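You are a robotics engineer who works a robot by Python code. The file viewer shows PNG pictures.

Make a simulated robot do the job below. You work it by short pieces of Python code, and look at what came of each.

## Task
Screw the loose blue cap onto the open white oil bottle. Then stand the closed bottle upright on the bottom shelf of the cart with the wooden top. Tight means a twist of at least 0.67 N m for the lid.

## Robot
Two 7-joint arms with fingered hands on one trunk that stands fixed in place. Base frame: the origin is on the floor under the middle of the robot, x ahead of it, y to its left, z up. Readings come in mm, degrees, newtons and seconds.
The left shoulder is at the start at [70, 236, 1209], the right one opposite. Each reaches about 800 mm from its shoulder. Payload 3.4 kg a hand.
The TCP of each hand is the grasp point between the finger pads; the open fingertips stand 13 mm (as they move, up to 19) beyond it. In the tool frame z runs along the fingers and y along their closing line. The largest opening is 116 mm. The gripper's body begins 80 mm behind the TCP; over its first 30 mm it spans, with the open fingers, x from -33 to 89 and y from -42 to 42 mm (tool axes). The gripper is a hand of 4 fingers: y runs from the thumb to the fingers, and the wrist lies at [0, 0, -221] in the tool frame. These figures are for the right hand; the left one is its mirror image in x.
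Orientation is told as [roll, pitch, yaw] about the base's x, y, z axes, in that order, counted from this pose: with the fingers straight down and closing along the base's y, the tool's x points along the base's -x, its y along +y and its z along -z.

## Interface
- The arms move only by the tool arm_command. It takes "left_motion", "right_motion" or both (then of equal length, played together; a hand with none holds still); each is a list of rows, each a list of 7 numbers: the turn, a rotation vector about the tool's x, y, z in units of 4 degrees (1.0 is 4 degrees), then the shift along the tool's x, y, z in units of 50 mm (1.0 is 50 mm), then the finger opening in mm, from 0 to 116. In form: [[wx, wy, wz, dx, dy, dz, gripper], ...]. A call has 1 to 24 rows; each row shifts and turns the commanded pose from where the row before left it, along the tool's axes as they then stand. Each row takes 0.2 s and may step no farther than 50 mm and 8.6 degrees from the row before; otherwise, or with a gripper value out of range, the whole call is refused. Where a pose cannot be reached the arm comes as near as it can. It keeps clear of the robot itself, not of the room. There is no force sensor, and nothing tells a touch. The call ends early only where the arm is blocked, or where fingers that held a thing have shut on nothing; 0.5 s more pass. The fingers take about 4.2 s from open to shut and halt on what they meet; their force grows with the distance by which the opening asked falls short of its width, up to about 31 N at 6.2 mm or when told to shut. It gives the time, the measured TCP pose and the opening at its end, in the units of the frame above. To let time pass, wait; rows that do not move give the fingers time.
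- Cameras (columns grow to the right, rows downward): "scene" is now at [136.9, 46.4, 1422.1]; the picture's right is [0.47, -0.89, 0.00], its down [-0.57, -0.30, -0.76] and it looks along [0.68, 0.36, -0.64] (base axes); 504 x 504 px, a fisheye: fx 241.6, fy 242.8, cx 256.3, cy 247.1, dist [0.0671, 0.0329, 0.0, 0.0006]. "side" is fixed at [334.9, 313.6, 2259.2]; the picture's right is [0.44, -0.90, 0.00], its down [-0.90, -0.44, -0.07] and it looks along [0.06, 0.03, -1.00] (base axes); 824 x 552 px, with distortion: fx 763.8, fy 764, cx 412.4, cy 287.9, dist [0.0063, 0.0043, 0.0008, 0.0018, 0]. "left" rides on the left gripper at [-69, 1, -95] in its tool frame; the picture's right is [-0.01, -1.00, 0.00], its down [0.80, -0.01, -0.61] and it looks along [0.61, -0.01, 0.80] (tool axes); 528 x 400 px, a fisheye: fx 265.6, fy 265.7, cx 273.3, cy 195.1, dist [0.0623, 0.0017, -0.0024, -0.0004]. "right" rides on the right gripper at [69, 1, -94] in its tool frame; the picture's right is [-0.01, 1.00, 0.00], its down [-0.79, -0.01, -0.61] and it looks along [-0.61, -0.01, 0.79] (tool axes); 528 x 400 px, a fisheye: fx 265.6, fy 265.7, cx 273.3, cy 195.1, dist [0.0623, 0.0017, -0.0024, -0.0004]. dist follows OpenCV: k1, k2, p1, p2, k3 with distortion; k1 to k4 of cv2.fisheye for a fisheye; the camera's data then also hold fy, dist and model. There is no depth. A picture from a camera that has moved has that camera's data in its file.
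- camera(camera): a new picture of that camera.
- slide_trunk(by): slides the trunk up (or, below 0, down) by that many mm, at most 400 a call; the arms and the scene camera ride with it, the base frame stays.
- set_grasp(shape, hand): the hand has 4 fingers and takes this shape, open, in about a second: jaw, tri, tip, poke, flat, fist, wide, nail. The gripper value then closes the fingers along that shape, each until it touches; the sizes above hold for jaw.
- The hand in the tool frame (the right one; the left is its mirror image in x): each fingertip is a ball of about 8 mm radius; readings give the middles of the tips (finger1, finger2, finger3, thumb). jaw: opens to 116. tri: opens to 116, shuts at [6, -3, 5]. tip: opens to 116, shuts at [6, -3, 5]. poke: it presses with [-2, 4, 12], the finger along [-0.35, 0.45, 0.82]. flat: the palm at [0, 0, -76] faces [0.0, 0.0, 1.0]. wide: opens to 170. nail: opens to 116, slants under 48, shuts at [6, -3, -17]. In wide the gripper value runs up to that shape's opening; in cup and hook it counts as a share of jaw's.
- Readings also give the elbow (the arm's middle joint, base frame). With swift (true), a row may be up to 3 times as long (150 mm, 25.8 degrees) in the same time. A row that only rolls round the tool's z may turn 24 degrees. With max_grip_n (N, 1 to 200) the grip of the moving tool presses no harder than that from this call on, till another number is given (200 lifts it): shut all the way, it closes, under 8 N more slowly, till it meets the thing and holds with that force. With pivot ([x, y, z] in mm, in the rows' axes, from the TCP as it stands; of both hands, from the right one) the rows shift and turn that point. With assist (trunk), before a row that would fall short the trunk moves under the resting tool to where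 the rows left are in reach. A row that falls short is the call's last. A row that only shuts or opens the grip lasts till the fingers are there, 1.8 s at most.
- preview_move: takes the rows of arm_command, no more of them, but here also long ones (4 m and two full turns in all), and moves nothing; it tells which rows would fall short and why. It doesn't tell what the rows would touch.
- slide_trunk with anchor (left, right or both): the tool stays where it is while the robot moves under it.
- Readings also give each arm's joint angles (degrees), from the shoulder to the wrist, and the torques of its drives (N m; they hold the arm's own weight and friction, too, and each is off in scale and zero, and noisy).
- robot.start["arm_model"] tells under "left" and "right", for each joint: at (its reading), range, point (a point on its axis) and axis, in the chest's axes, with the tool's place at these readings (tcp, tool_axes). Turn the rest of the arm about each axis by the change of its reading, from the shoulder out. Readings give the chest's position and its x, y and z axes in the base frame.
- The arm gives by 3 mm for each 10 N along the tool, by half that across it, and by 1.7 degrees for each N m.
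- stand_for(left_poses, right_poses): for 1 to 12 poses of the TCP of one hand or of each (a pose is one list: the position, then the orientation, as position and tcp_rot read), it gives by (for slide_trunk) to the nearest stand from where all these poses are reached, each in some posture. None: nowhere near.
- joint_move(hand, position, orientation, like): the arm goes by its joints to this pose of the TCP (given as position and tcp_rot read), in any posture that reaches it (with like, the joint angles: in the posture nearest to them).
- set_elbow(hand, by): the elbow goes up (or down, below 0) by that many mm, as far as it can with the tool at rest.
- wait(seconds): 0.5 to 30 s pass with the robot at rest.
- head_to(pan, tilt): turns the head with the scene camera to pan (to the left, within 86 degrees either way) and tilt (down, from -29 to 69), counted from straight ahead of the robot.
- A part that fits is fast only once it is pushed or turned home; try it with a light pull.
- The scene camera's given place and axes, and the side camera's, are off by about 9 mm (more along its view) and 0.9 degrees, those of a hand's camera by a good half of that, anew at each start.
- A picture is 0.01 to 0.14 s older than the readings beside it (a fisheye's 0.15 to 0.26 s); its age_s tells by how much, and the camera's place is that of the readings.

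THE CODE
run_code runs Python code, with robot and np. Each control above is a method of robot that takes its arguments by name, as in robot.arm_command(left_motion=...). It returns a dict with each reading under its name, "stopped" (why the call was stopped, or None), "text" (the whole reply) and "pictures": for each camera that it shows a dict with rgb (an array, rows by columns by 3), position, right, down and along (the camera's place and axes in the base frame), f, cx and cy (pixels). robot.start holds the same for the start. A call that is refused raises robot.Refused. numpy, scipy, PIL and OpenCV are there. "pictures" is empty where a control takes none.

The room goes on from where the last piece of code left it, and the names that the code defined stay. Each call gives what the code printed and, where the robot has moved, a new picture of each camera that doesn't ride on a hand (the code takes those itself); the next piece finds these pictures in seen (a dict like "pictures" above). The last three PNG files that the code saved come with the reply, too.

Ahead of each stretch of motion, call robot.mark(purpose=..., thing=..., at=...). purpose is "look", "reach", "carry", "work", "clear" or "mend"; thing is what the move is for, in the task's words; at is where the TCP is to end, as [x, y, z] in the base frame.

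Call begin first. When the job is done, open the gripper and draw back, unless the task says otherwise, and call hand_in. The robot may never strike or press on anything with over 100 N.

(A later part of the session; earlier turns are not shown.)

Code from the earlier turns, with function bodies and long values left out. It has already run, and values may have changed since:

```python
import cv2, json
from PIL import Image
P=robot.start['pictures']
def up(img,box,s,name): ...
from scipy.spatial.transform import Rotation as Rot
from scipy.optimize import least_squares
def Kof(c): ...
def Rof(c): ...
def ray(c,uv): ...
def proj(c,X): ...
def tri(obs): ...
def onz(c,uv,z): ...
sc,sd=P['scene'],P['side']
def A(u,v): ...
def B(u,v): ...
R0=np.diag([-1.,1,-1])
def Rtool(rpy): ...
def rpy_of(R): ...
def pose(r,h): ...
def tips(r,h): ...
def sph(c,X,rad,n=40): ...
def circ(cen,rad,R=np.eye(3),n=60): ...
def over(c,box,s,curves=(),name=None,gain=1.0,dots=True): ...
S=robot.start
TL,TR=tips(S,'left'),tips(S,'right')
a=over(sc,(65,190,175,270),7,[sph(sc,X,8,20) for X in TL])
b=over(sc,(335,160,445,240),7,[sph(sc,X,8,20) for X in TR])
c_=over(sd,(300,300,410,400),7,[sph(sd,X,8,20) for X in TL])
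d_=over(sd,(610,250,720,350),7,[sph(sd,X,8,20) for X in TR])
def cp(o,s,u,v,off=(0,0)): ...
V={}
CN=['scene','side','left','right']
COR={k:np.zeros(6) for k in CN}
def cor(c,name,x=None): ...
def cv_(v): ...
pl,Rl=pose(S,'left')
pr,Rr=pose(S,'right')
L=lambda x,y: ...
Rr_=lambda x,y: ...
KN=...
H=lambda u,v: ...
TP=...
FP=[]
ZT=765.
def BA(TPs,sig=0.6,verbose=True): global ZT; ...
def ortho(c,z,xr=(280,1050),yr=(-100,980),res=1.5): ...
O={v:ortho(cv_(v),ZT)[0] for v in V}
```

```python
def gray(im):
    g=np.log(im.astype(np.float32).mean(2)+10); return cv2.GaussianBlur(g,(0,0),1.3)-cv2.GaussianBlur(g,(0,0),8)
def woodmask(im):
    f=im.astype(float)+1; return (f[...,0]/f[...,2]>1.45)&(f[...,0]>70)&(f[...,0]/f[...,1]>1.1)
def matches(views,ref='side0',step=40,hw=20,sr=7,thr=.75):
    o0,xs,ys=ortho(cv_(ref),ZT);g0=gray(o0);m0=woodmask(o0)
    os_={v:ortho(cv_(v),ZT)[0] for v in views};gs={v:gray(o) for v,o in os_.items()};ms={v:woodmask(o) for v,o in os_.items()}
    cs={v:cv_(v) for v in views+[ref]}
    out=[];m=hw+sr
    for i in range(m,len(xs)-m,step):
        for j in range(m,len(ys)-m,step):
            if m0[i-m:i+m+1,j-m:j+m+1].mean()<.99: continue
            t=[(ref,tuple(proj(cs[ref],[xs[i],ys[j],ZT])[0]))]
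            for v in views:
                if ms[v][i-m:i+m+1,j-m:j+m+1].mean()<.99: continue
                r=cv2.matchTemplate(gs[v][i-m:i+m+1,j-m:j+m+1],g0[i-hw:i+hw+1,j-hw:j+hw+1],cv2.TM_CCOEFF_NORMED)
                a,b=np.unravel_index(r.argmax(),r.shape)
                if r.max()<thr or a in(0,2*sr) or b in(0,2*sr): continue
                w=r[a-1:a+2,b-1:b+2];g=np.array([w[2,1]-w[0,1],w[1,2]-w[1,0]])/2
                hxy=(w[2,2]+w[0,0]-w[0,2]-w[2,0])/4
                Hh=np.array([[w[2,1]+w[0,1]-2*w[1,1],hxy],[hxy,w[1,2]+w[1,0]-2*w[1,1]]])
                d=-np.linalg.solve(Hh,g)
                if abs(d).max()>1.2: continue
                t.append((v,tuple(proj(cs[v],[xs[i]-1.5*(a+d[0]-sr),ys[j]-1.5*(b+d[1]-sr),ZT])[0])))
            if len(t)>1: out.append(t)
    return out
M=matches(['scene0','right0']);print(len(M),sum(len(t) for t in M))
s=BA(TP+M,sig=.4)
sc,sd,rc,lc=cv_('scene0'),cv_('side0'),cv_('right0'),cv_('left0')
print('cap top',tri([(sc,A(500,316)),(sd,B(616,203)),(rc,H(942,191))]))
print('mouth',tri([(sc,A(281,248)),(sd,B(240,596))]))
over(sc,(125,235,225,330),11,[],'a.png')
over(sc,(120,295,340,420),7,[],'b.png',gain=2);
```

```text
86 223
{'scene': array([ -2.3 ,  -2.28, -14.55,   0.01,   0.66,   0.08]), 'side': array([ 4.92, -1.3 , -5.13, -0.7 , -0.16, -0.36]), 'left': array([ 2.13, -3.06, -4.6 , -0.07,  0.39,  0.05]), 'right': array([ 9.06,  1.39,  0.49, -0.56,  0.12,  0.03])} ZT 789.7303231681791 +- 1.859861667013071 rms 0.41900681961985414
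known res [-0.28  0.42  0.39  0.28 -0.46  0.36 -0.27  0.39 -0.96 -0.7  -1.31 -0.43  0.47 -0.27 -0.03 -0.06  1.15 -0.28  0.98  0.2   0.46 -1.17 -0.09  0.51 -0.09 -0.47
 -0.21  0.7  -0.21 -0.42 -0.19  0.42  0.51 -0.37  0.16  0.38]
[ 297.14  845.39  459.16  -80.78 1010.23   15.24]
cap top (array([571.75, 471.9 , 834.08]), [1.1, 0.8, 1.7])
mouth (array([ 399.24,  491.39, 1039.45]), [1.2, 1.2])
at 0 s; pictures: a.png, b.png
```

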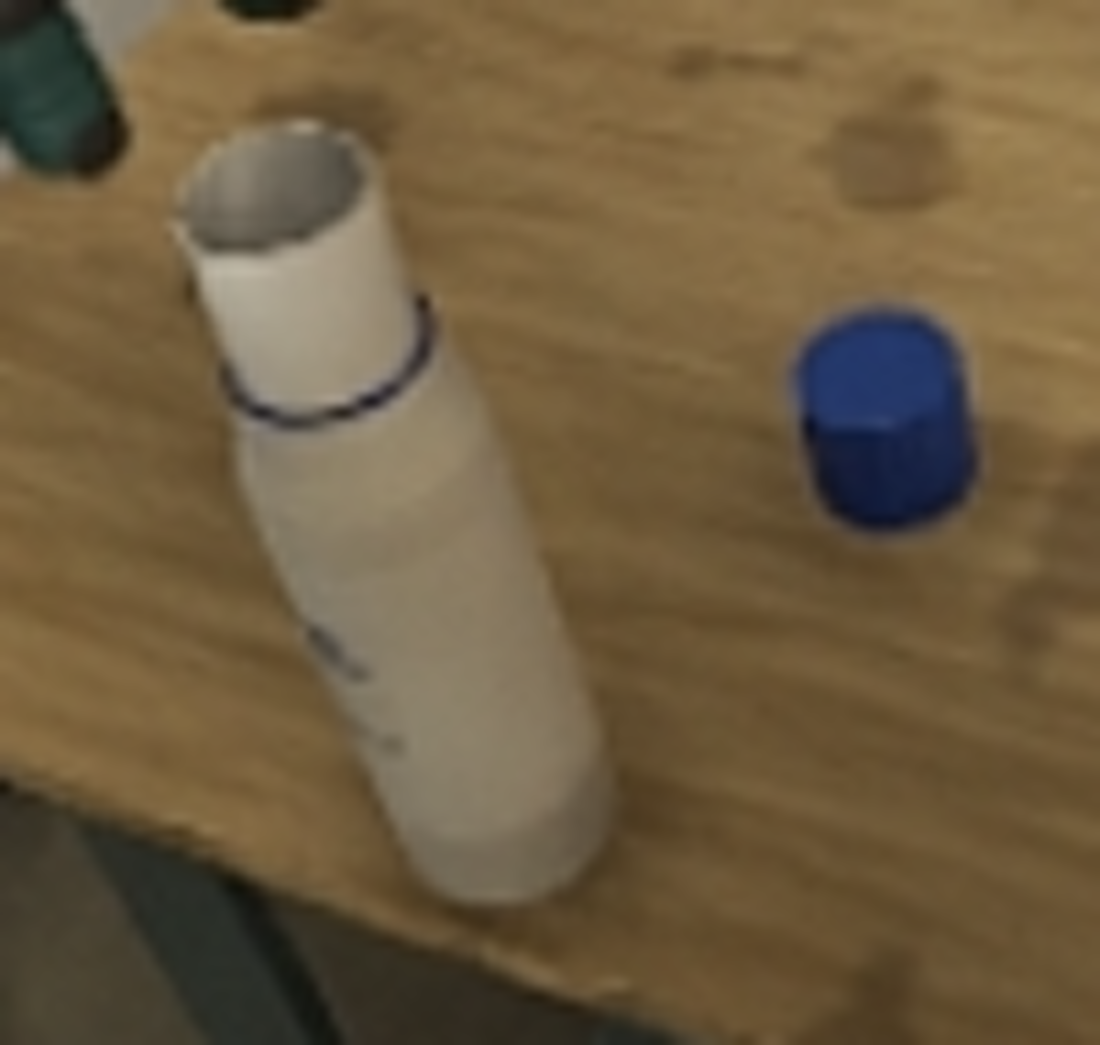

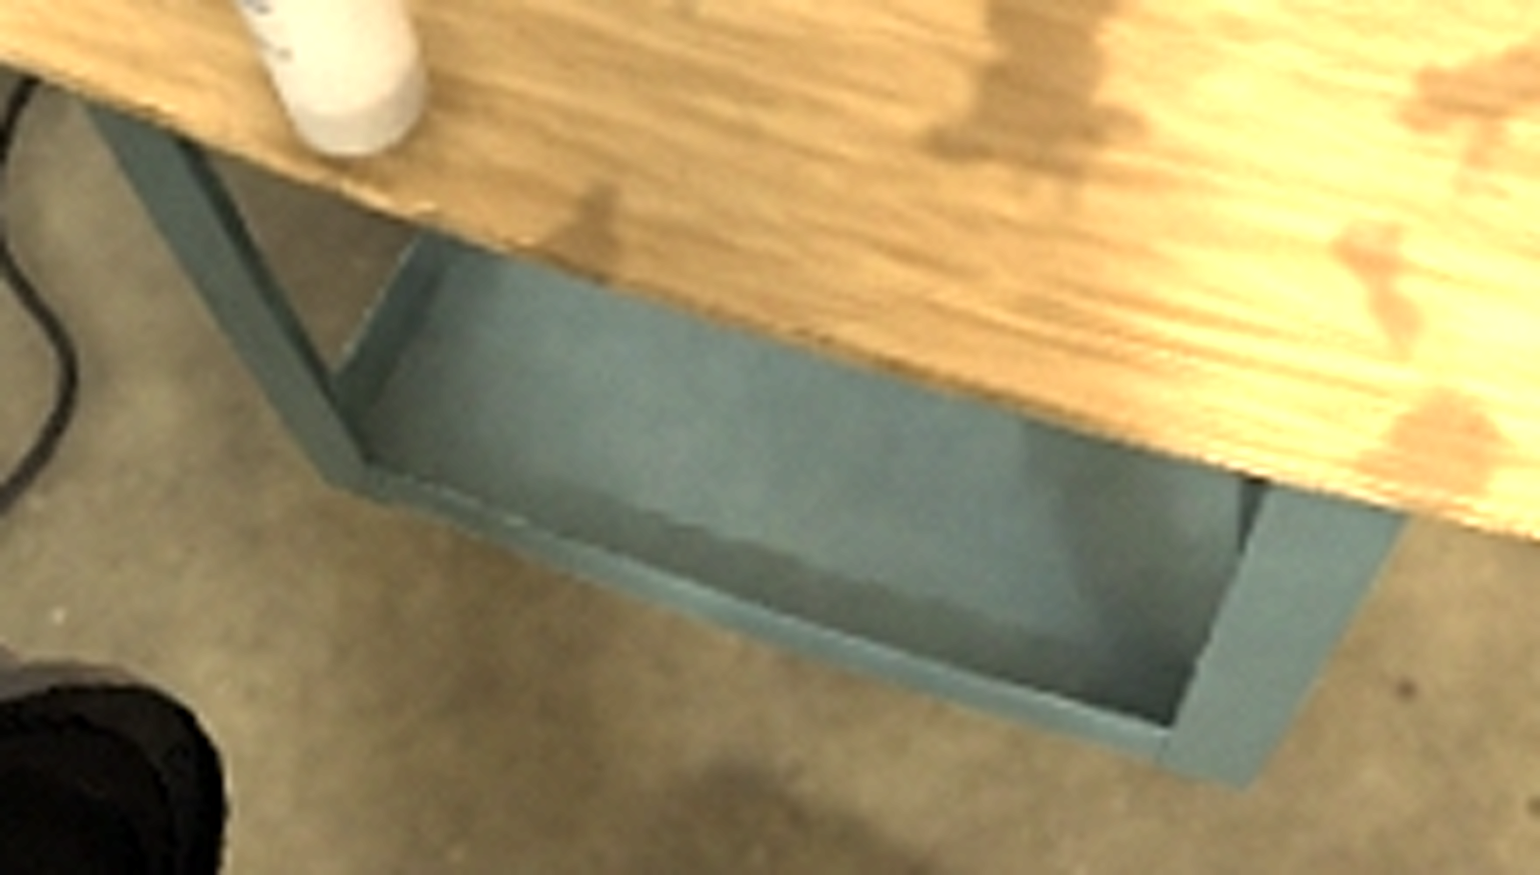

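```python
FL=np.r_[s.x[25:27],ZT];FR=np.r_[s.x[27:29],ZT];mid=(FL+FR)/2
ev=(FL-FR)/np.linalg.norm(FL-FR);eu=np.cross(ev,[0,0,1]);print(eu,ev,np.linalg.norm(FL-FR),mid)
def cart(X): X=np.array(X)-mid; return np.array([X@eu,X@ev,X[2]+mid[2]])
C7=lambda u,v: cp((120,295),7,u,v)
for z in (100,150,200,250,300):
    print(z,'outer bottoms',cart(onz(sc,C7(330,485),z)),cart(onz(sc,C7(1250,790),z)),'inner lip top',cart(onz(sc,C7(368,462),z)),cart(onz(sc,C7(1172,728),z)))
bx=np.array([399.2,491.4]);cx=np.array([571.7,471.9])
cur=[circ([*bx,1039.5],23.5,n=30),circ([*bx,993],25.5,n=30),circ([*bx,955],31,n=30),circ([*bx,815],31,n=30),circ([*bx,ZT],29,n=30),circ([*cx,836],26.5,n=30),circ([*cx,ZT],26.5,n=30)]
over(sc,(125,235,225,330),11,cur,'a.png');over(sd,(300,160,420,290),8,cur,'b.png');over(rc,(440,0,528,120),8,cur,'c.png');
```

```text
[ 0.99  0.17 -0.  ] [-0.17  0.99  0.  ] 940.2418863869493 [378.15 382.31 789.73]
100 outer bottoms [ 53.74 354.5  100.  ] [  55.58 -413.39  100.  ] inner lip top [ 84.47 334.27 100.  ] [  86.66 -346.47  100.  ]
150 outer bottoms [ 40.27 330.33 150.  ] [  42.04 -408.76  150.  ] inner lip top [ 69.85 310.86 150.  ] [  71.96 -344.36  150.  ]
200 outer bottoms [ 26.8  306.16 200.  ] [  28.5  -404.14  200.  ] inner lip top [ 55.22 287.44 200.  ] [  57.26 -342.24  200.  ]
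250 outer bottoms [ 13.33 281.98 250.  ] [  14.96 -399.51  250.  ] inner lip top [ 40.6  264.03 250.  ] [  42.55 -340.13  250.  ]
300 outer bottoms [ -0.14 257.81 300.  ] [   1.43 -394.89  300.  ] inner lip top [ 25.98 240.61 300.  ] [  27.85 -338.01  300.  ]
at 0 s; pictures: a.png, b.png, c.png
```

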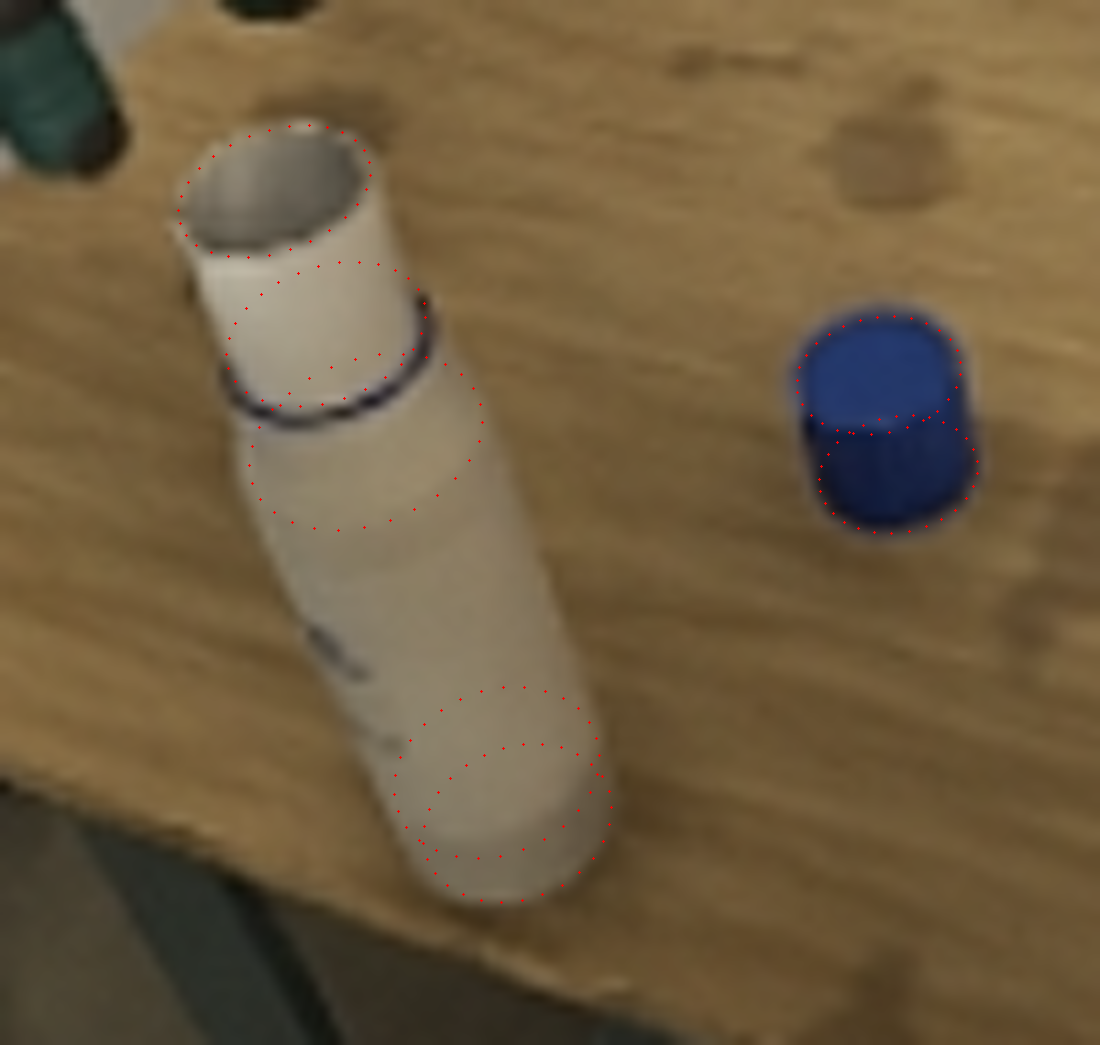

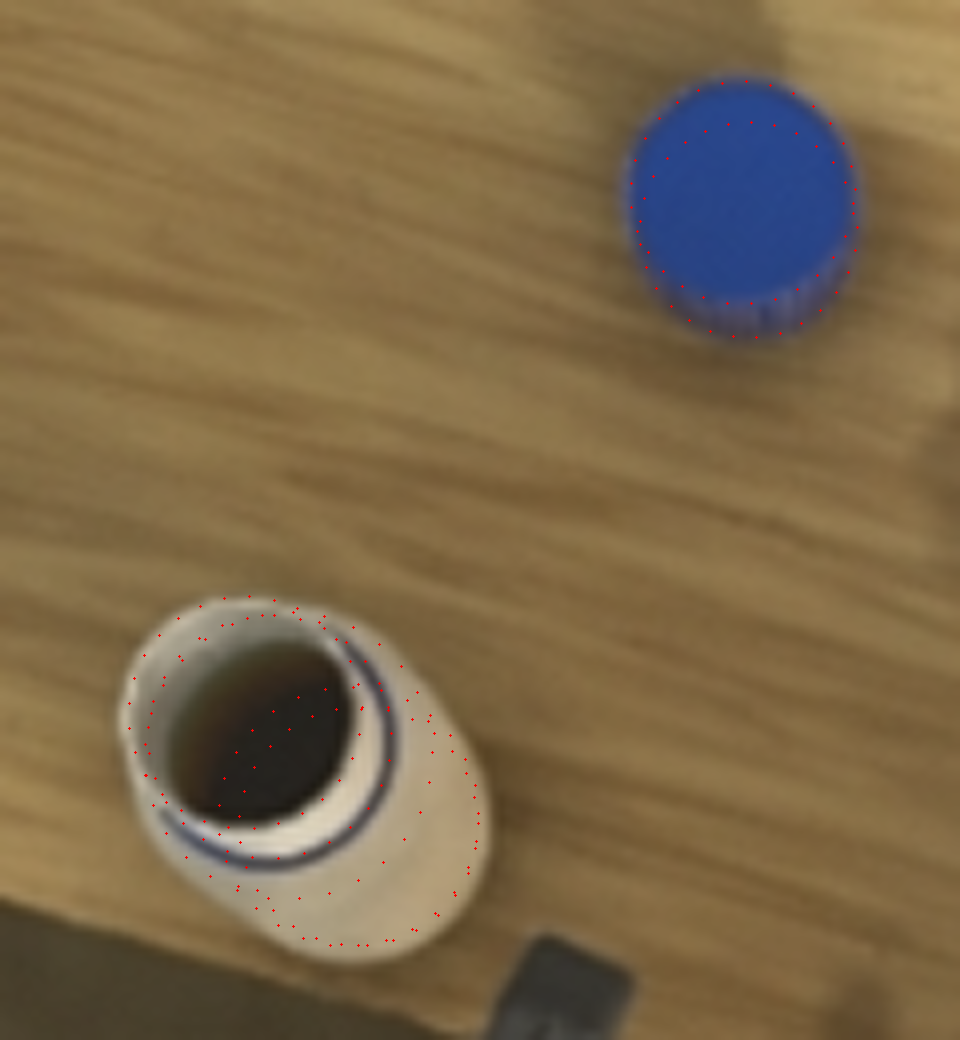

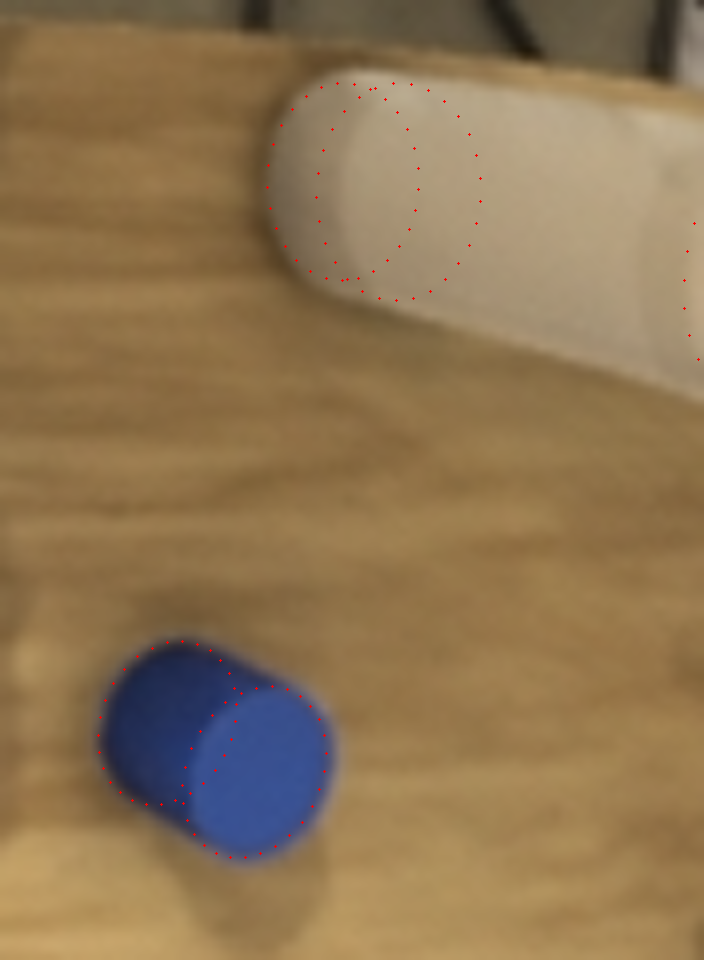

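```python
AM=S['arm_model']
def fk(h,q,chest,full=False):
    m=AM[h];R=np.eye(3);t=np.zeros(3);pts=[];axs=[]
    for i in range(7):
        a=np.array(m['axis'][i]);a=a/np.linalg.norm(a);p=np.array(m['point'][i])
        pts.append(R@p+t);axs.append(R@a)
        Ri=Rot.from_rotvec(a*np.radians(q[i]-m['at'][i])).as_matrix()
        t=t+R@(p-Ri@p);R=R@Ri
    Rc=np.array(S['chest axes']).T
    p=Rc@(R@np.array(m['tcp'])+t)+chest;Rt=Rc@R@np.array(m['tool_axes']).T
    if full: return p,Rt,np.array(pts)@Rc.T+chest,np.array(axs)@Rc.T
    return p,Rt
def ik(h,p,R,q0,chest,w=.05):
    rg=np.array(AM[h]['range'])
    def f(q):
        a,b=fk(h,q,chest);return np.r_[a-p,200*Rot.from_matrix(b@R.T).as_rotvec(),w*(q-q0)]
    s=least_squares(f,np.clip(q0,rg[:,0]+1e-3,rg[:,1]-1e-3),bounds=(rg[:,0],rg[:,1]));return s.x,np.linalg.norm(s.fun[:6])
ch=np.array(S['chest position'])
print(fk('left',S['left_joint angles'],ch),fk('right',S['right_joint angles'],ch))
def Rdown(yaw): return Rtool([0,0,yaw])
def Rside(yaw,pitch=0):
    y,p=np.radians([yaw,pitch]);z=np.array([np.cos(y)*np.cos(p),np.sin(y)*np.cos(p),-np.sin(p)]);x=np.array([np.cos(y)*np.sin(p),np.sin(y)*np.sin(p),np.cos(p)])
    return np.c_[x,np.cross(z,x),z]
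def PZ(p,R): return [float(a) for a in list(p)+list(rpy_of(R))]
def sf(**k):
    try: print(robot.stand_for(**k)['text'])
    except robot.Refused as e: print('refused',e)
sf(right_poses=[PZ([399,491,900],Rside(80))])
sf(right_poses=[PZ([572,472,820],Rdown(0))])
sf(left_poses=[PZ([572,472,820],Rdown(0)),PZ([399,491,1020],Rdown(0)),PZ([490,200,1090],Rdown(0))],right_poses=[PZ([490,200,900],Rside(45,15))])
for z in (220,270,370):
  for pt in (0,15,25): print(z,pt,end=' ');sf(right_poses=[PZ([560,250,z],Rside(40,pt))])
# robot base
print('estop',tri([(sd,(444,433)),(lc,H(669,149)),(sc,cp((0,0),2.5,597,1155))]),'lamp',tri([(sd,(528,476)),(lc,H(780,160)),(sc,cp((0,0),2.5,733,1225))]))
```

```text
(array([ 280.72,  378.82, 1234.95]), array([[-1., -0.,  0.],
       [-0.,  1.,  0.],
       [-0.,  0., -1.]])) (array([ 507.72,    0.04, 1274.14]), array([[-1.,  0.,  0.],
       [ 0.,  1.,  0.],
       [-0.,  0., -1.]]))
code7:29: UserWarning: Gimbal lock detected. Setting third angle to zero since it is not possible to uniquely determine all angles.
  sf(right_poses=[PZ([399,491,900],Rside(80))])
by: None
by: None
by: None
220 0 code7:33: UserWarning: Gimbal lock detected. Setting third angle to zero since it is not possible to uniquely determine all angles.
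  for pt in (0,15,25): print(z,pt,end=' ');sf(right_poses=[PZ([560,250,z],Rside(40,pt))])
by: None
220 15 by: -700.0
220 25 by: -700.0
270 0 by: -700.0
270 15 by: -700.0
270 25 by: -700.0
370 0 by: -700.0
370 15 by: -700.0
370 25 by: -700.0
estop (array([138.03, 122.47, 237.31]), [0.6, 1.2, 0.8]) lamp (array([ 136.63, -123.53,  236.6 ]), [1.0, 0.6, 0.4])
at 0 s; pictures: scene, side
```

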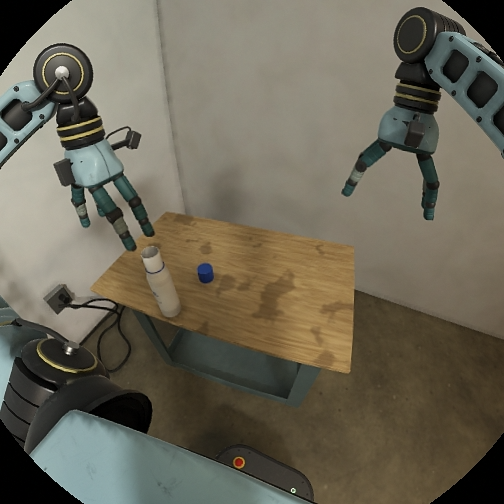

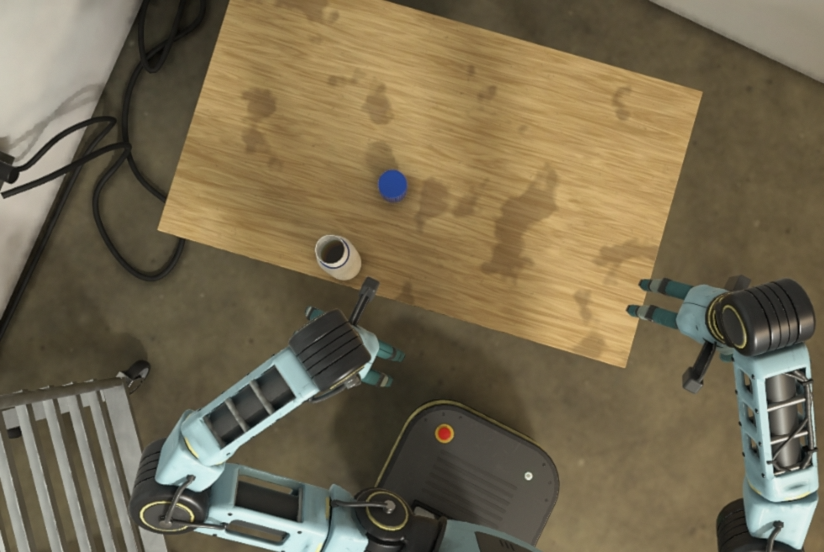

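```python
import warnings; warnings.simplefilter('ignore')
for p in ([572,472,820],[572,472,900],[399,491,1020],[399,491,1075],[490,200,1090],[490,200,1020]):
    print(p,end=' ');sf(left_poses=[PZ(p,Rdown(0))])
sf(right_poses=[PZ([490,200,900],Rside(45,15))])
sf(left_poses=[PZ([572,472,820],Rdown(0)),PZ([399,491,1020],Rdown(0)),PZ([490,200,1090],Rdown(0))])
for dz in (-80,-130,-180):
    c2=ch+[0,0,dz];q=np.array(S['left_joint angles'])
    for p,y in (([399,491,1075],0),([399,491,1020],0),([490,200,1020],0),([572,472,820],0),([490,200,1090],0)):
        q,e=ik('left',np.array(p),Rdown(y),q,c2);print(dz,p,q,round(e,1),fk('left',q,c2,True)[2][3])
    q,e=ik('right',np.array([490,200,900]),Rside(45,15),np.array([60,0,-60,70,0,0,0.]),c2);print('R',q,round(e,1),fk('right',q,c2,True)[2][3])
```

```text
[572, 472, 820] by: None
[572, 472, 900] by: None
[399, 491, 1020] by: 0.0
[399, 491, 1075] by: 0.0
[490, 200, 1090] by: 0.0
[490, 200, 1020] by: 0.0
by: 0.0
by: None
-80 [399, 491, 1075] [ -0.23 114.34   8.39  90.05 -65.45  97.37 -86.47] 0.1 [  98.44  483.31 1245.57]
-80 [399, 491, 1020] [  2.07 109.07   1.96  95.32 -70.63  92.18 -84.33] 0.0 [  94.98  494.01 1220.43]
-80 [490, 200, 1020] [-40.71 147.    42.6   93.84 -50.2   75.93 -51.59] 0.1 [ 242.08  368.52 1297.27]
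-80 [572, 472, 820] [ -66.    147.      6.     57.48  -22.72   51.83 -105.21] 20.1 [ 292.2   382.3  1197.07]
-80 [490, 200, 1090] [-38.58 147.    49.34  86.65 -48.67  87.4  -52.87] 0.1 [ 234.6   366.55 1306.09]
R [ -0.29 -23.   -35.89  96.32   2.67 -36.47  68.09] 0.1 [  91.63 -113.94  883.83]
-130 [399, 491, 1075] [ -2.65 120.45  12.53  83.26 -60.26 101.53 -89.52] 0.1 [ 104.21  468.45 1221.7 ]
-130 [399, 491, 1020] [  0.17 114.6    6.98  90.58 -65.17  96.29 -86.55] 0.0 [  97.7   483.07 1196.26]
-130 [490, 200, 1020] [-38.68 147.    46.87  89.08 -48.67  83.87 -52.66] 0.1 [ 235.35  367.24 1254.87]
-130 [572, 472, 820] [ -66.    147.     10.26   48.97  -24.94   63.84 -105.65] 5.1 [ 293.13  380.53 1147.81]
-130 [490, 200, 1090] [-40.87 147.    58.93  79.21 -51.24  97.64 -52.49] 0.2 [ 239.62  364.19 1253.05]
R [  4.25 -23.   -38.56 101.35  -1.21 -44.78  75.58] 0.1 [ 110.14 -112.96  836.69]
-180 [399, 491, 1075] [ -5.78 126.72  16.17  74.3  -55.85 106.34 -93.38] 0.1 [ 114.11  450.29 1195.46]
-180 [399, 491, 1020] [ -2.22 120.42  11.4   83.98 -60.14 100.65 -89.48] 0.0 [ 103.23  468.82 1171.33]
-180 [490, 200, 1020] [-39.4  147.    54.3   82.45 -49.66  93.23 -52.81] 0.2 [ 236.14  365.26 1205.6 ]
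-180 [572, 472, 820] [ -66.    140.42   30.48   45.23  -45.11   75.76 -100.16] 0.4 [ 280.67  398.88 1096.1 ]
-180 [490, 200, 1090] [-53.23 147.    85.31  70.08 -65.08 114.16 -48.74] 1.7 [ 267.19  360.81 1173.92]
R [ 11.13 -23.   -40.56 104.67  -2.85 -53.18  82.44] 0.1 [ 138.2  -112.25  793.47]
at 0 s; pictures: scene, side
```

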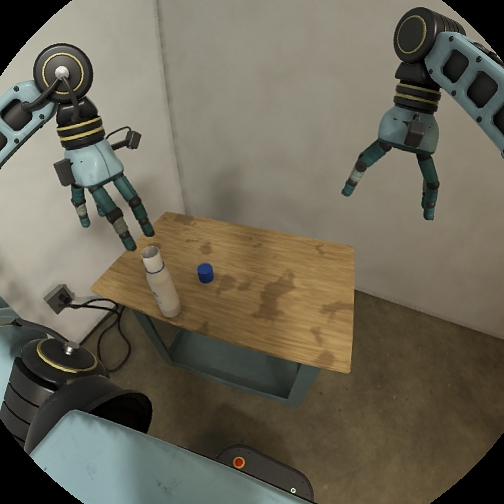

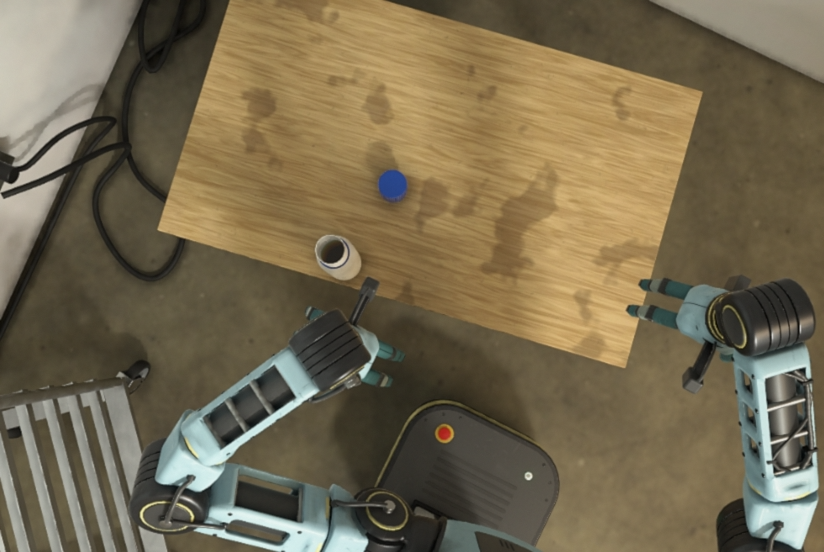

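```python
shl=np.array([69.6,235.9]);dv=(cx-shl)/np.linalg.norm(cx-shl);print(dv,np.linalg.norm(cx-shl))
for r in (555,550,545,540,530,520):
    print(r,end=' ');sf(left_poses=[PZ([*(shl+r*dv),820],Rdown(90))])
def lean(R,a): return Rot.from_rotvec(np.radians(a)*np.array([dv[1],-dv[0],0])).as_matrix()@R
print(lean(Rdown(0),10)[:,2])
for a in (2,4,6,10):
    print(a,end=' ');sf(left_poses=[PZ([*cx,820],lean(Rdown(90),a))])
def row(p0,R0_,p1,R1,g): return [float(v) for v in np.r_[np.degrees(Rot.from_matrix(R0_.T@R1).as_rotvec())/4,R0_.T@(np.array(p1)-p0)/50,g]]
def longrows(p,R,wps):
    o=[]
    for p1,R1,g in wps: o.append(row(p,R,p1,R1,g));p,R=np.array(p1,float),R1
    return o
print(robot.preview_move(left_motion=longrows(pl,Rl,[([399,491,1020],Rdown(60),80),([490,200,1020],Rdown(90),80),([572,472,900],Rdown(90),80),([572,472,820],Rdown(90),80)]))['text'])
```

```text
[0.91 0.43] 554.797629771433
555 by: None
550 by: -200.0
545 by: -100.0
540 by: -100.0
530 by: -100.0
520 by: -100.0
[ 0.16  0.07 -0.98]
2 by: -100.0
4 by: -100.0
6 by: -100.0
10 by: -100.0
every row is in reach
left fingertips at the last pose, as now bent (base frame): [[505.0, 491.0, 816.0], [505.0, 453.0, 816.0], [637.0, 453.0, 816.0], [637.0, 491.0, 816.0]]
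at 0 s; pictures: scene, side
```

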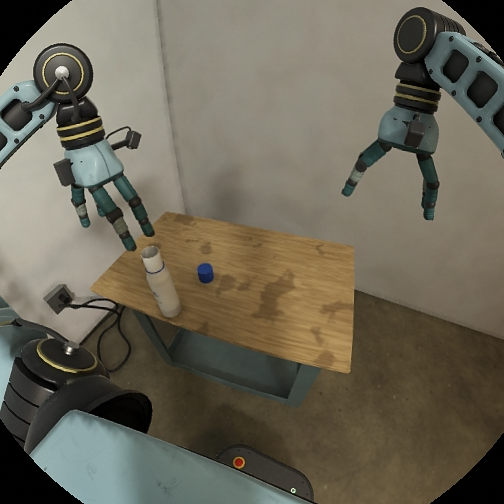

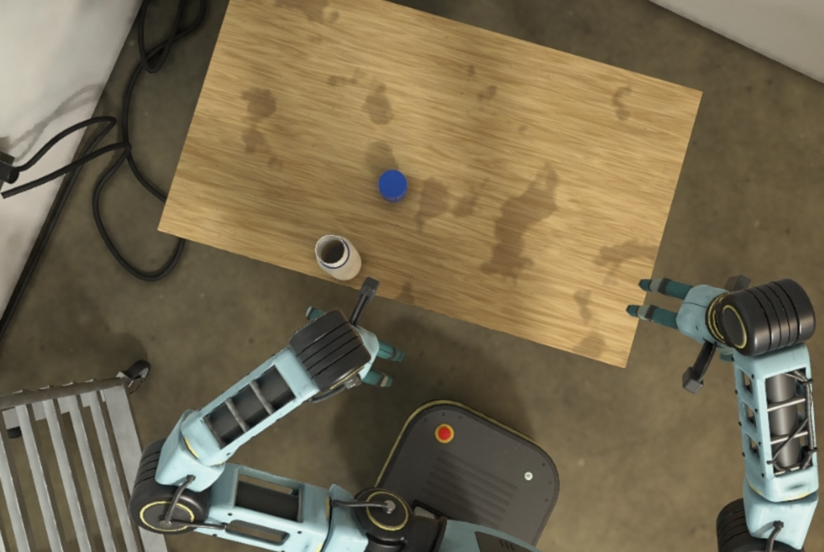

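```python
rng=np.random.default_rng(0)
def postures(h,p,R,chest,n=25):
    rg=np.array(AM[h]['range']);out=[]
    for _ in range(n):
        q,e=ik(h,np.array(p,float),R,rng.uniform(rg[:,0],rg[:,1]),chest,w=.003)
        if e<.5: out.append((np.min(np.minimum(q-rg[:,0],rg[:,1]-q)),q,fk(h,q,chest,True)[2][3]))
    out.sort(key=lambda a:-a[0]);return out
c2=ch+[0,0,-100]
for p in ([399,491,1080],[399,491,1020],[490,200,1090],[490,200,1020],[572,472,820]):
    print(p)
    for m,q,e in postures('left',p,Rdown(60),c2,16)[:4]: print('  ',round(m),q,e)
print('right')
for m,q,e in postures('right',[490,200,910],Rside(45),c2,16)[:6]: print('  ',round(m),q,e)
print('shelf')
for m,q,e in postures('right',[550,220,270],Rside(40),ch+[0,0,-700],16)[:6]: print('  ',round(m),q,e)
```

```text
[399, 491, 1080]
   11 [ 125.8   -11.93   96.41   86.87 -124.82  -93.49   75.99] [ 293.26  207.32 1266.55]
   11 [ 119.2   -12.23   88.78   86.89   61.66   98.5  -107.12] [ 307.92  206.04 1243.04]
   11 [ 120.06  -12.24   89.77   86.89   60.83   97.83 -106.75] [ 306.13  205.99 1246.17]
   7 [161.98   8.32 140.24  86.89   5.5   74.09 -71.71] [ 173.47  293.67 1357.13]
[399, 491, 1020]
   17 [140.15  -6.31 120.3   93.68  38.63  72.61 -94.8 ] [ 256.63  230.54 1310.66]
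   12 [ 131.16  -10.55  110.6    93.68   49.6    78.86 -101.44] [ 282.36  212.3  1281.75]
   10 [ 104.22  -13.46   81.85   93.65 -104.76 -100.27   67.48] [ 332.82  199.91 1180.06]
   9 [-15.58  98.02  32.3   93.65 -80.9  105.87 -21.78] [ 107.28  504.53 1154.08]
[490, 200, 1090]
   16 [ 130.29   37.88 -111.04   83.88  -59.8    98.66   12.44] [ 253.47  382.69 1251.47]
   0 [ 105.76   39.03  -75.76   83.87  100.62 -115.   -161.24] [ 288.97  386.51 1178.4 ]
[490, 200, 1020]
   15 [109.81  44.16 -93.1   92.11 -75.3  100.13  18.88] [ 273.49  405.86 1180.91]
   9 [101.14  43.87 -81.62  92.11 -81.07 105.68  20.07] [ 281.51  404.96 1155.14]
   1 [ 89.74  41.44 -66.23  92.11 -89.29 113.59  20.78] [ 292.01  397.22 1119.69]
   0 [-39.67 147.    44.09  92.12 -49.39  79.01   7.91] [ 238.79  368.06 1280.93]
[572, 472, 820]
   37 [  90.3    46.14 -109.54   42.01  -75.26   77.37  -35.8 ] [ 278.62  414.33 1100.65]
   36 [  87.01   46.76 -101.36   42.01  -81.23   79.45  -35.36] [ 276.83  415.86 1092.66]
   28 [  75.15   46.32  -72.49   42.   -101.74   86.84  -35.55] [ 273.47  414.78 1064.01]
   26 [ 77.81   3.3   79.1   42.   -73.3  -88.57 105.66] [ 336.01  279.82 1057.18]
right
   24 [ 21.57   1.22 -58.9   94.85 -31.04 -22.23 138.48] [ 184.11 -217.57  859.8 ]
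   16 [  94.74   -6.44 -131.34   94.85  -24.18  -63.94 -131.78] [ 339.64 -184.32 1112.59]
   5 [ -0.15 -18.29 -37.55  94.85  18.65 -18.54  57.69] [  91.68 -133.87  854.87]
   3 [ -1.59 -20.1  -36.15  94.85  22.19 -19.26  51.74] [  85.81 -126.41  857.55]
   0 [   0.87  -17.05  -38.53   94.9  -164.     18.17 -117.98] [  95.95 -139.01  853.26]
   0 [  -3.77  -23.    -34.     94.9  -153.     20.66 -136.87] [  77.19 -114.65  862.6 ]
shelf
   16 [  75.23   -7.11 -119.66   71.36  -34.05  -51.79 -139.67] [ 325.48 -177.79  427.07]
   6 [  48.58   -1.15  -85.07   71.37  -52.84  -34.44 -165.88] [ 275.9  -202.28  330.49]
   4 [ 15.58 -18.57 -40.01  71.36 -33.96  -5.97 120.26] [ 158.85 -131.69  270.97]
   0 [ 12.01 -23.   -34.11  71.35  12.13  -4.9   66.4 ] [ 143.92 -114.61  273.97]
   0 [ 29.49  -7.16 -60.13  71.37 -60.51 -19.05 172.  ] [ 214.11 -177.53  282.65]
   0 [ 12.01 -23.   -34.11  71.35  12.13  -4.9   66.39] [ 143.92 -114.61  273.97]
at 0 s; pictures: none, as the robot has not moved
```

```python
def ikf(h,p,R,q0,chest,j,val):
    def f(q):
        a,b=fk(h,q,chest);return np.r_[a-p,200*Rot.from_matrix(b@R.T).as_rotvec(),(q[j]-val)]
    s=least_squares(f,q0);return s.x,np.linalg.norm(s.fun)
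def wrap(q): return (q+180)%360-180
def table(h,p,R,chest,q0,j,vals):
    q=np.array(q0,float)
    for v in vals:
        q,e=ikf(h,np.array(p,float),R,q,chest,j,v);alt=wrap(q[4:]*[1,-1,1]+[180,0,180])
        print('  ',np.round(wrap(q)),'alt',np.round(alt),'elbow',np.round(fk(h,q,chest,True)[2][3]),round(e,1))
for yaw,pt in ((45,0),(30,0),(60,0),(80,0),(45,20),(70,20)):
    print('table',yaw,pt);table('right',[490,200,910],Rside(yaw,pt),c2,[94.74,-6.44,-131.34,94.85,-24.18,-63.94,-131.78],2,(-130,-110,-90,-70,-55))
for yaw,pt in ((40,0),(55,0),(40,20)):
    print('shelf',yaw,pt);table('right',[550,220,270],Rside(yaw,pt),ch+[0,0,-700],[75.23,-7.11,-119.66,71.36,-34.05,-51.79,-139.67],2,(-130,-110,-90,-70,-55))
print('left')
for cc in (ch,c2):
  for p in ([399,491,1080],[399,491,1020]):
    print(p,cc);table('left',p,Rdown(60),cc,[0,100,10,90,-70,100,-20],0,(0,30,60,90,110,130,150))
```

```text
table 45 0
   [  93.   -5. -130.   95.  -25.  -63. -133.] alt [155.  63.  47.] elbow [ 341. -189. 1107.] 0.0
   [  73.    7. -110.   95.  -35.  -52. -155.] alt [145.  52.  25.] elbow [ 330. -241. 1020.] 0.0
   [  53.   10.  -90.   95.  -41.  -41. -175.] alt [139.  41.   5.] elbow [ 289. -256.  944.] 0.0
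   [ 33.   7. -70.  95. -39. -29. 160.] alt [141.  29. -20.] elbow [ 227. -241.  883.] 0.0
   [ 18.  -1. -55.  95. -26. -20. 128.] alt [154.  20. -52.] elbow [ 168. -206.  854.] 0.0
table 30 0
   [  94.  -16. -130.   91.   -7.  -78. -138.] alt [173.  78.  42.] elbow [ 328. -141. 1108.] 0.0
   [  71.   -3. -110.   91.  -27.  -71. -161.] alt [153.  71.  19.] elbow [ 324. -197. 1011.] 0.0
   [  49.    1.  -90.   91.  -41.  -60. -180.] alt [139.  60.   0.] elbow [ 276. -214.  929.] 0.0
   [ 27.  -3. -70.  91. -53. -45. 163.] alt [127.  45. -17.] elbow [ 202. -197.  871.] 0.0
   [ 10. -11. -55.  91. -59. -31. 147.] alt [121.  31. -33.] elbow [ 131. -159.  852.] 0.0
table 60 0
   [  93.    2. -130.   92.  -48.  -48. -120.] alt [132.  48.  60.] elbow [ 344. -224. 1104.] 0.0
   [  75.   12. -110.   92.  -54.  -33. -137.] alt [126.  33.  43.] elbow [ 331. -268. 1030.] 0.0
   [  57.   15.  -90.   92.  -52.  -20. -159.] alt [128.  20.  21.] elbow [ 298. -281.  962.] 0.0
   [ 39.  12. -70.  92. -18. -10. 148.] alt [162.  10. -32.] elbow [ 250. -268.  904.] 0.0
   [ 26.   5. -55.  92.  38. -13.  77.] alt [-142.   13. -103.] elbow [ 205. -238.  870.] 0.0
table 80 0
   [  91.    4. -130.   79.  -95.  -40.  -78.] alt [ 85.  40. 102.] elbow [ 344. -235. 1096.] 0.0
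   [  77.   12. -110.   79. -121.  -26.  -70.] alt [ 59.  26. 110.] elbow [ 334. -268. 1039.] 0.0
   [  62.   15.  -90.   79. -165.  -18.  -42.] alt [ 15.  18. 138.] elbow [ 311. -278.  984.] 0.0
   [ 48.  12. -70.  79. 140. -21.  -2.] alt [-40.  21. 178.] elbow [ 278. -268.  933.] 0.0
   [ 37.   7. -55.  79. 112. -29.  13.] alt [ -68.   29. -167.] elbow [ 249. -245.  900.] 0.0
table 45 20
   [ 111.   -9. -130.  100.    4.  -46. -138.] alt [-176.   46.   42.] elbow [ 325. -174. 1189.] 0.0
   [  88.    5. -110.  100.    4.  -48. -171.] alt [-176.   48.    9.] elbow [ 344. -234. 1090.] 0.0
   [ 66.   9. -90. 100.   3. -49. 161.] alt [-177.   49.  -19.] elbow [ 320. -251.  996.] 0.0
   [ 43.   5. -70. 100.   1. -50. 134.] alt [-179.   50.  -46.] elbow [ 266. -234.  916.] 0.0
   [ 26.  -4. -55. 100.  -1. -50. 111.] alt [179.  50. -69.] elbow [ 204. -194.  873.] 0.0
table 70 20
   [ 106.    3. -130.   92.  -51.  -19. -107.] alt [129.  19.  73.] elbow [ 338. -228. 1166.] 0.0
   [  88.   13. -110.   92.   -2.   -9. -177.] alt [178.   9.   3.] elbow [ 342. -271. 1092.] 0.0
   [ 71.  16. -90.  92.  48. -17. 115.] alt [-132.   17.  -65.] elbow [ 325. -284. 1019.] 0.0
   [ 53.  13. -70.  92.  54. -30.  89.] alt [-126.   30.  -91.] elbow [ 292. -271.  951.] 0.0
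   [ 39.   6. -55.  92.  52. -40.  75.] alt [-128.   40. -105.] elbow [ 257. -242.  908.] 0.0
shelf 40 0
   [  83.  -12. -130.   71.  -27.  -56. -131.] alt [153.  56.  49.] elbow [ 328. -157.  457.] 0.0
   [  68.   -4. -110.   71.  -40.  -47. -147.] alt [140.  47.  33.] elbow [ 317. -192.  398.] 0.0
   [  52.   -1.  -90.   71.  -51.  -37. -162.] alt [129.  37.  18.] elbow [ 286. -203.  343.] 0.0
   [  37.   -4.  -70.   71.  -59.  -25. -178.] alt [121.  25.   2.] elbow [ 240. -192.  298.] 0.0
   [ 26. -10. -55.  71. -60. -16. 165.] alt [120.  16. -15.] elbow [ 200. -168.  277.] 0.0
shelf 55 0
   [  83.   -6. -130.   69.  -52.  -43. -113.] alt [128.  43.  67.] elbow [ 335. -184.  458.] 0.0
   [  70.    1. -110.   69.  -64.  -32. -125.] alt [116.  32.  55.] elbow [ 324. -215.  406.] 0.0
   [  56.    4.  -90.   69.  -74.  -20. -136.] alt [106.  20.  44.] elbow [ 297. -226.  355.] 0.0
   [  42.    1.  -70.   69.  -83.   -7. -147.] alt [97.  7. 33.] elbow [ 260. -216.  312.] 0.0
   [  32.   -4.  -55.   69.  -95.    3. -151.] alt [85. -3. 29.] elbow [ 227. -194.  288.] 0.0
shelf 40 20
   [  98.  -13. -130.   78.    5.  -41. -144.] alt [-175.   41.   36.] elbow [ 331. -152.  527.] 0.0
   [  81.   -4. -110.   78.    2.  -42. -171.] alt [-178.   42.    9.] elbow [ 336. -193.  456.] 0.0
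   [ 63.  -0. -90.  78.  -2. -42. 164.] alt [178.  42. -16.] elbow [ 313. -206.  385.] 0.0
   [ 45.  -3. -70.  78.  -5. -41. 140.] alt [175.  41. -40.] elbow [ 269. -193.  325.] 0.0
   [ 32. -10. -55.  78.  -7. -39. 119.] alt [173.  39. -61.] elbow [ 225. -165.  294.] 0.0
left
[399, 491, 1080] [   2.1    1.8 1209.1]
   [  0.  99.   9.  97. -80.  98. -22.] alt [100. -98. 158.] elbow [  98.  505. 1256.] 0.0
   [  30.   64.    6.   97. -113.  129.  -26.] alt [  67. -129.  154.] elbow [ 153.  483. 1121.] 0.0
   [  60.    6.   43.   97.  127.  137. -103.] alt [ -53. -137.   77.] elbow [ 314.  286. 1093.] 0.0
   [  90.  -13.   74.   97.   88.  106. -115.] alt [ -92. -106.   65.] elbow [ 343.  204. 1217.] 0.0
   [ 110.  -15.   94.   97.   71.   88. -111.] alt [-109.  -88.   69.] elbow [ 326.  195. 1300.] 0.0
   [ 130.   -9.  115.   97.   51.   72. -102.] alt [-129.  -72.   78.] elbow [ 287.  217. 1376.] 0.0
   [150.   5. 136.  97.  20.  59. -82.] alt [-160.  -59.   98.] elbow [ 223.  280. 1433.] 0.0
[399, 491, 1020] [   2.1    1.8 1209.1]
   [  0.  87.   8.  99. -92.  99. -21.] alt [ 88. -99. 159.] elbow [  98.  509. 1197.] 0.0
   [ 30.  91. -25.  99. -88.  95. -21.] alt [ 92. -95. 159.] elbow [  96.  510. 1216.] 0.0
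   [ 60.  90. -55.  99. -89.  95. -21.] alt [ 91. -95. 159.] elbow [  96.  510. 1213.] 0.0
   [ 90.  90. -84.  99. -89.  95. -21.] alt [ 91. -95. 159.] elbow [  96.  510. 1212.] 0.0
   [ 110.   90. -104.   99.  -89.   96.  -21.] alt [ 91. -96. 159.] elbow [  96.  510. 1211.] 0.0
   [ 130.   91. -124.   99.  -89.   96.  -21.] alt [ 91. -96. 159.] elbow [  96.  510. 1210.] 0.0
   [ 150.   91. -144.   99.  -90.   96.  -21.] alt [ 90. -96. 159.] elbow [  96.  510. 1209.] 0.0
[399, 491, 1080] [   2.1    1.8 1109.1]
   [  0. 123.   4.  87. -57.  95. -31.] alt [123. -95. 149.] elbow [  98.  464. 1260.] 0.0
   [  8. 120.   0.  92. -60.  94. -28.] alt [120. -94. 152.] elbow [  79.  474. 1247.] 25.8
   [  60.   53.    0.   87. -131.  148.  -35.] alt [  49. -148.  145.] elbow [ 226.  455. 1053.] 0.3
   [  90.   -2.   54.   87.   92.  126. -114.] alt [ -88. -126.   66.] elbow [ 344.  248. 1126.] 0.0
   [ 110.  -11.   78.   87.   70.  106. -111.] alt [-110. -106.   69.] elbow [ 325.  210. 1208.] 0.0
   [ 130.  -11.  101.   87.   51.   90. -102.] alt [-129.  -90.   78.] elbow [ 283.  210. 1281.] 0.0
   [150.  -3. 125.  87.  26.  78. -86.] alt [-154.  -78.   94.] elbow [ 221.  246. 1338.] 0.0
[399, 491, 1020] [   2.1    1.8 1109.1]
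   [  0. 107.   9.  94. -72.  97. -24.] alt [108. -97. 156.] elbow [  98.  496. 1194.] 0.0
   [  38.   70.    0.   96. -106.  128.  -23.] alt [  74. -128.  157.] elbow [ 150.  493. 1052.] 9.8
   [ 60.  82. -33.  94. -93. 117. -21.] alt [  87. -117.  159.] elbow [ 128.  505. 1103.] 0.0
   [ 90.  85. -67.  94. -88. 113. -21.] alt [  92. -113.  159.] elbow [ 120.  506. 1121.] 0.0
   [110.  85. -88.  94. -87. 112. -21.] alt [  93. -112.  159.] elbow [ 117.  506. 1127.] 0.0
   [ 130.   85. -109.   94.  -85.  110.  -21.] alt [  95. -110.  159.] elbow [ 114.  506. 1134.] 0.0
   [ 150.   84. -131.   94.  -83.  108.  -21.] alt [  97. -108.  159.] elbow [ 111.  506. 1143.] 0.0
at 0 s; pictures: none, as the robot has not moved
```

```python
YL=200
qL,e=ikf('left',np.array([*bx,1142]),Rdown(YL),np.array([135,80,-118,92,-80,109,120.]),ch,0,140);print(qL,e)
q0=np.array(S['left_joint angles'])
for t in np.linspace(0,1,6):
    p,R,pts,_=fk('left',q0+t*(qL-q0),ch,True);print(p,R[:,2],pts[3])
c2=ch+[0,0,-70];W=np.array([490,200.])
pre=np.r_[W-110*np.array([.7071,.7071]),920]
qR,e=ikf('right',pre,Rside(45),np.array([53,10,-90,95,139,41,5.]),c2,2,-90);print(qR,e)
q0=np.array(S['right_joint angles'])
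for t in np.linspace(0,1,9):
    p,R,pts,_=fk('right',q0+t*(qR-q0),c2,True);print(p,R[:,2],pts[3])
# rack
print('rack wheel',tri([(sd,(137,375)),(lc,H(316,240))]),'corner',tri([(sd,(122,380)),(lc,H(306,262))]))
for z in (500,1000,1500): print(z,onz(sd,(165,550),z))
```

```text
[ 140.     82.79 -117.43   91.36  -83.48  112.09  118.38] 3.1445179126388283e-13
[ 280.72  378.82 1234.95] [ 0.  0. -1.] [  36.61  489.27 1310.71]
[ 295.97  419.53 1210.67] [ 0.05 -0.13 -0.99] [  31.86  501.59 1268.98]
[ 320.59  441.86 1179.5 ] [ 0.06 -0.21 -0.98] [  47.32  508.61 1236.08]
[ 351.58  451.79 1153.04] [ 0.05 -0.22 -0.97] [  74.36  510.57 1220.51]
[ 380.87  463.23 1139.09] [ 0.02 -0.15 -0.99] [ 101.56  508.52 1225.02]
[ 399.2  491.4 1142. ] [-0.  0. -1.] [ 118.05  503.99 1246.28]
[ 40.32  27.56 -90.   116.97 129.87  44.62   0.65] 4.3347770766978936e-13
[ 507.72    0.04 1204.14] [ 0.  0. -1.] [ 290.6  -162.94 1285.48]
[ 544.05   55.14 1119.18] [ 0.03  0.22 -0.97] [ 318.03 -184.58 1245.19]
[ 550.    111.92 1045.96] [ 0.01  0.46 -0.89] [ 336.3  -206.56 1199.34]
[533.29 162.11 992.28] [-0.    0.69 -0.73] [ 344.29 -228.74 1150.27]
[504.89 197.93 960.41] [ 0.02  0.86 -0.51] [ 341.5  -250.97 1100.55]
[475.3  213.43 946.29] [ 0.11  0.95 -0.28] [ 328.09 -273.1  1052.76]
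[450.92 205.48 941.06] [ 0.27  0.96 -0.08] [ 304.87 -294.99 1009.38]
[431.84 174.13 934.66] [0.49 0.87 0.02] [ 273.23 -316.5   972.6 ]
[412.22 122.22 920.  ] [0.71 0.71 0.  ] [ 235.08 -337.48  944.18]
rack wheel (array([-123.79,  970.  ,   62.46]), [0.7, 0.7]) corner (array([-135.66,  963.83,  169.21]), [5.4, 5.4])
500 [-353.44  598.01  500.  ]
1000 [-157.53  516.28 1000.  ]
1500 [  38.38  434.54 1500.  ]
at 0 s; pictures: none, as the robot has not moved
```

```python
def show(r,hs=('left','right')):
    print('t',r['t'],'stopped',r['stopped'],'chest',r.get('chest position'))
    for h in hs: print(h,r[h+'_position'],r[h+'_tcp_rot'],'grip',r[h+'_grip_width'],'\n  q',r[h+'_joint angles'],'\n  tau',r[h+'_joint torques'],'elbow',r[h+'_elbow'])
RD={}
def snap(cam,name):
    r=robot.camera(camera=cam);V[name]=(cam,r['pictures'][cam]);RD[name]=r;return cv_(name)
robot.mark(purpose='reach',thing='white oil bottle',at=[399,491,1020])
r=robot.joint_move(hand='left',position=[399.2,491.4,1142.],orientation=[0,0,YL-360],like=[float(a) for a in qL]);show(r);print(r['text'])
c=snap('left','left1');Image.fromarray(c['rgb']).resize((1056,800),Image.BICUBIC).save('a.png')
r1=r
```

```text
t 3.7 stopped None chest [2.5, 2.3, 1207.5]
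left [399.0, 491.7, 1142.5] [-0.1, -0.1, -160.1] grip 116.0 
  q [134.3, 83.5, -110.3, 92.4, -84.2, 113.5, 119.1] 
  tau [4.56, -7.72, 8.95, -0.27, 0.11, 0.26, -0.04] elbow [119.9, 503.0, 1241.3]
right [510.0, 3.4, 1272.7] [-0.1, 0.1, 0.0] grip 116.1 
  q [123.8, -9.4, -92.0, 28.4, 113.8, -115.1, -47.4] 
  tau [12.86, 4.38, 2.5, -2.14, 0.0, -0.02, -0.12] elbow [293.4, -163.8, 1353.9]
t: 3.7
left_position: [399.0, 491.7, 1142.5]
left_tcp_rot: [-0.1, -0.1, -160.1]
left_grip_width: 116.0
left_shape: jaw
left_fingertips: [[-18.3, 66.4, 5.3], [18.6, 65.6, 4.4], [19.1, -66.0, 5.0], [-19.1, -66.0, 4.9]]
left_joint angles: [134.3, 83.5, -110.3, 92.4, -84.2, 113.5, 119.1]
left_joint torques: [4.56, -7.72, 8.95, -0.27, 0.11, 0.26, -0.04]
left_elbow: [119.9, 503.0, 1241.3]
right_position: [510.0, 3.4, 1272.7]
right_tcp_rot: [-0.1, 0.1, 0.0]
right_grip_width: 116.1
right_shape: jaw
right_fingertips: [[19.2, 66.3, 4.6], [-19.1, 66.5, 5.4], [-19.1, -65.9, 5.3], [18.6, -65.6, 5.2]]
right_joint angles: [123.8, -9.4, -92.0, 28.4, 113.8, -115.1, -47.4]
right_joint torques: [12.86, 4.38, 2.5, -2.14, 0.0, -0.02, -0.12]
right_elbow: [293.4, -163.8, 1353.9]
trunk travel left (down, up): [-715.0, 225.0]
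chest position: [2.5, 2.3, 1207.5]
chest axes: [[1.0, 0.0, -0.0026], [0.0, 1.0, -0.0019], [0.0026, 0.0019, 1.0]]
head pan, tilt: [27.7, 40.0]
at 4 s; pictures: scene, side, a.png
```

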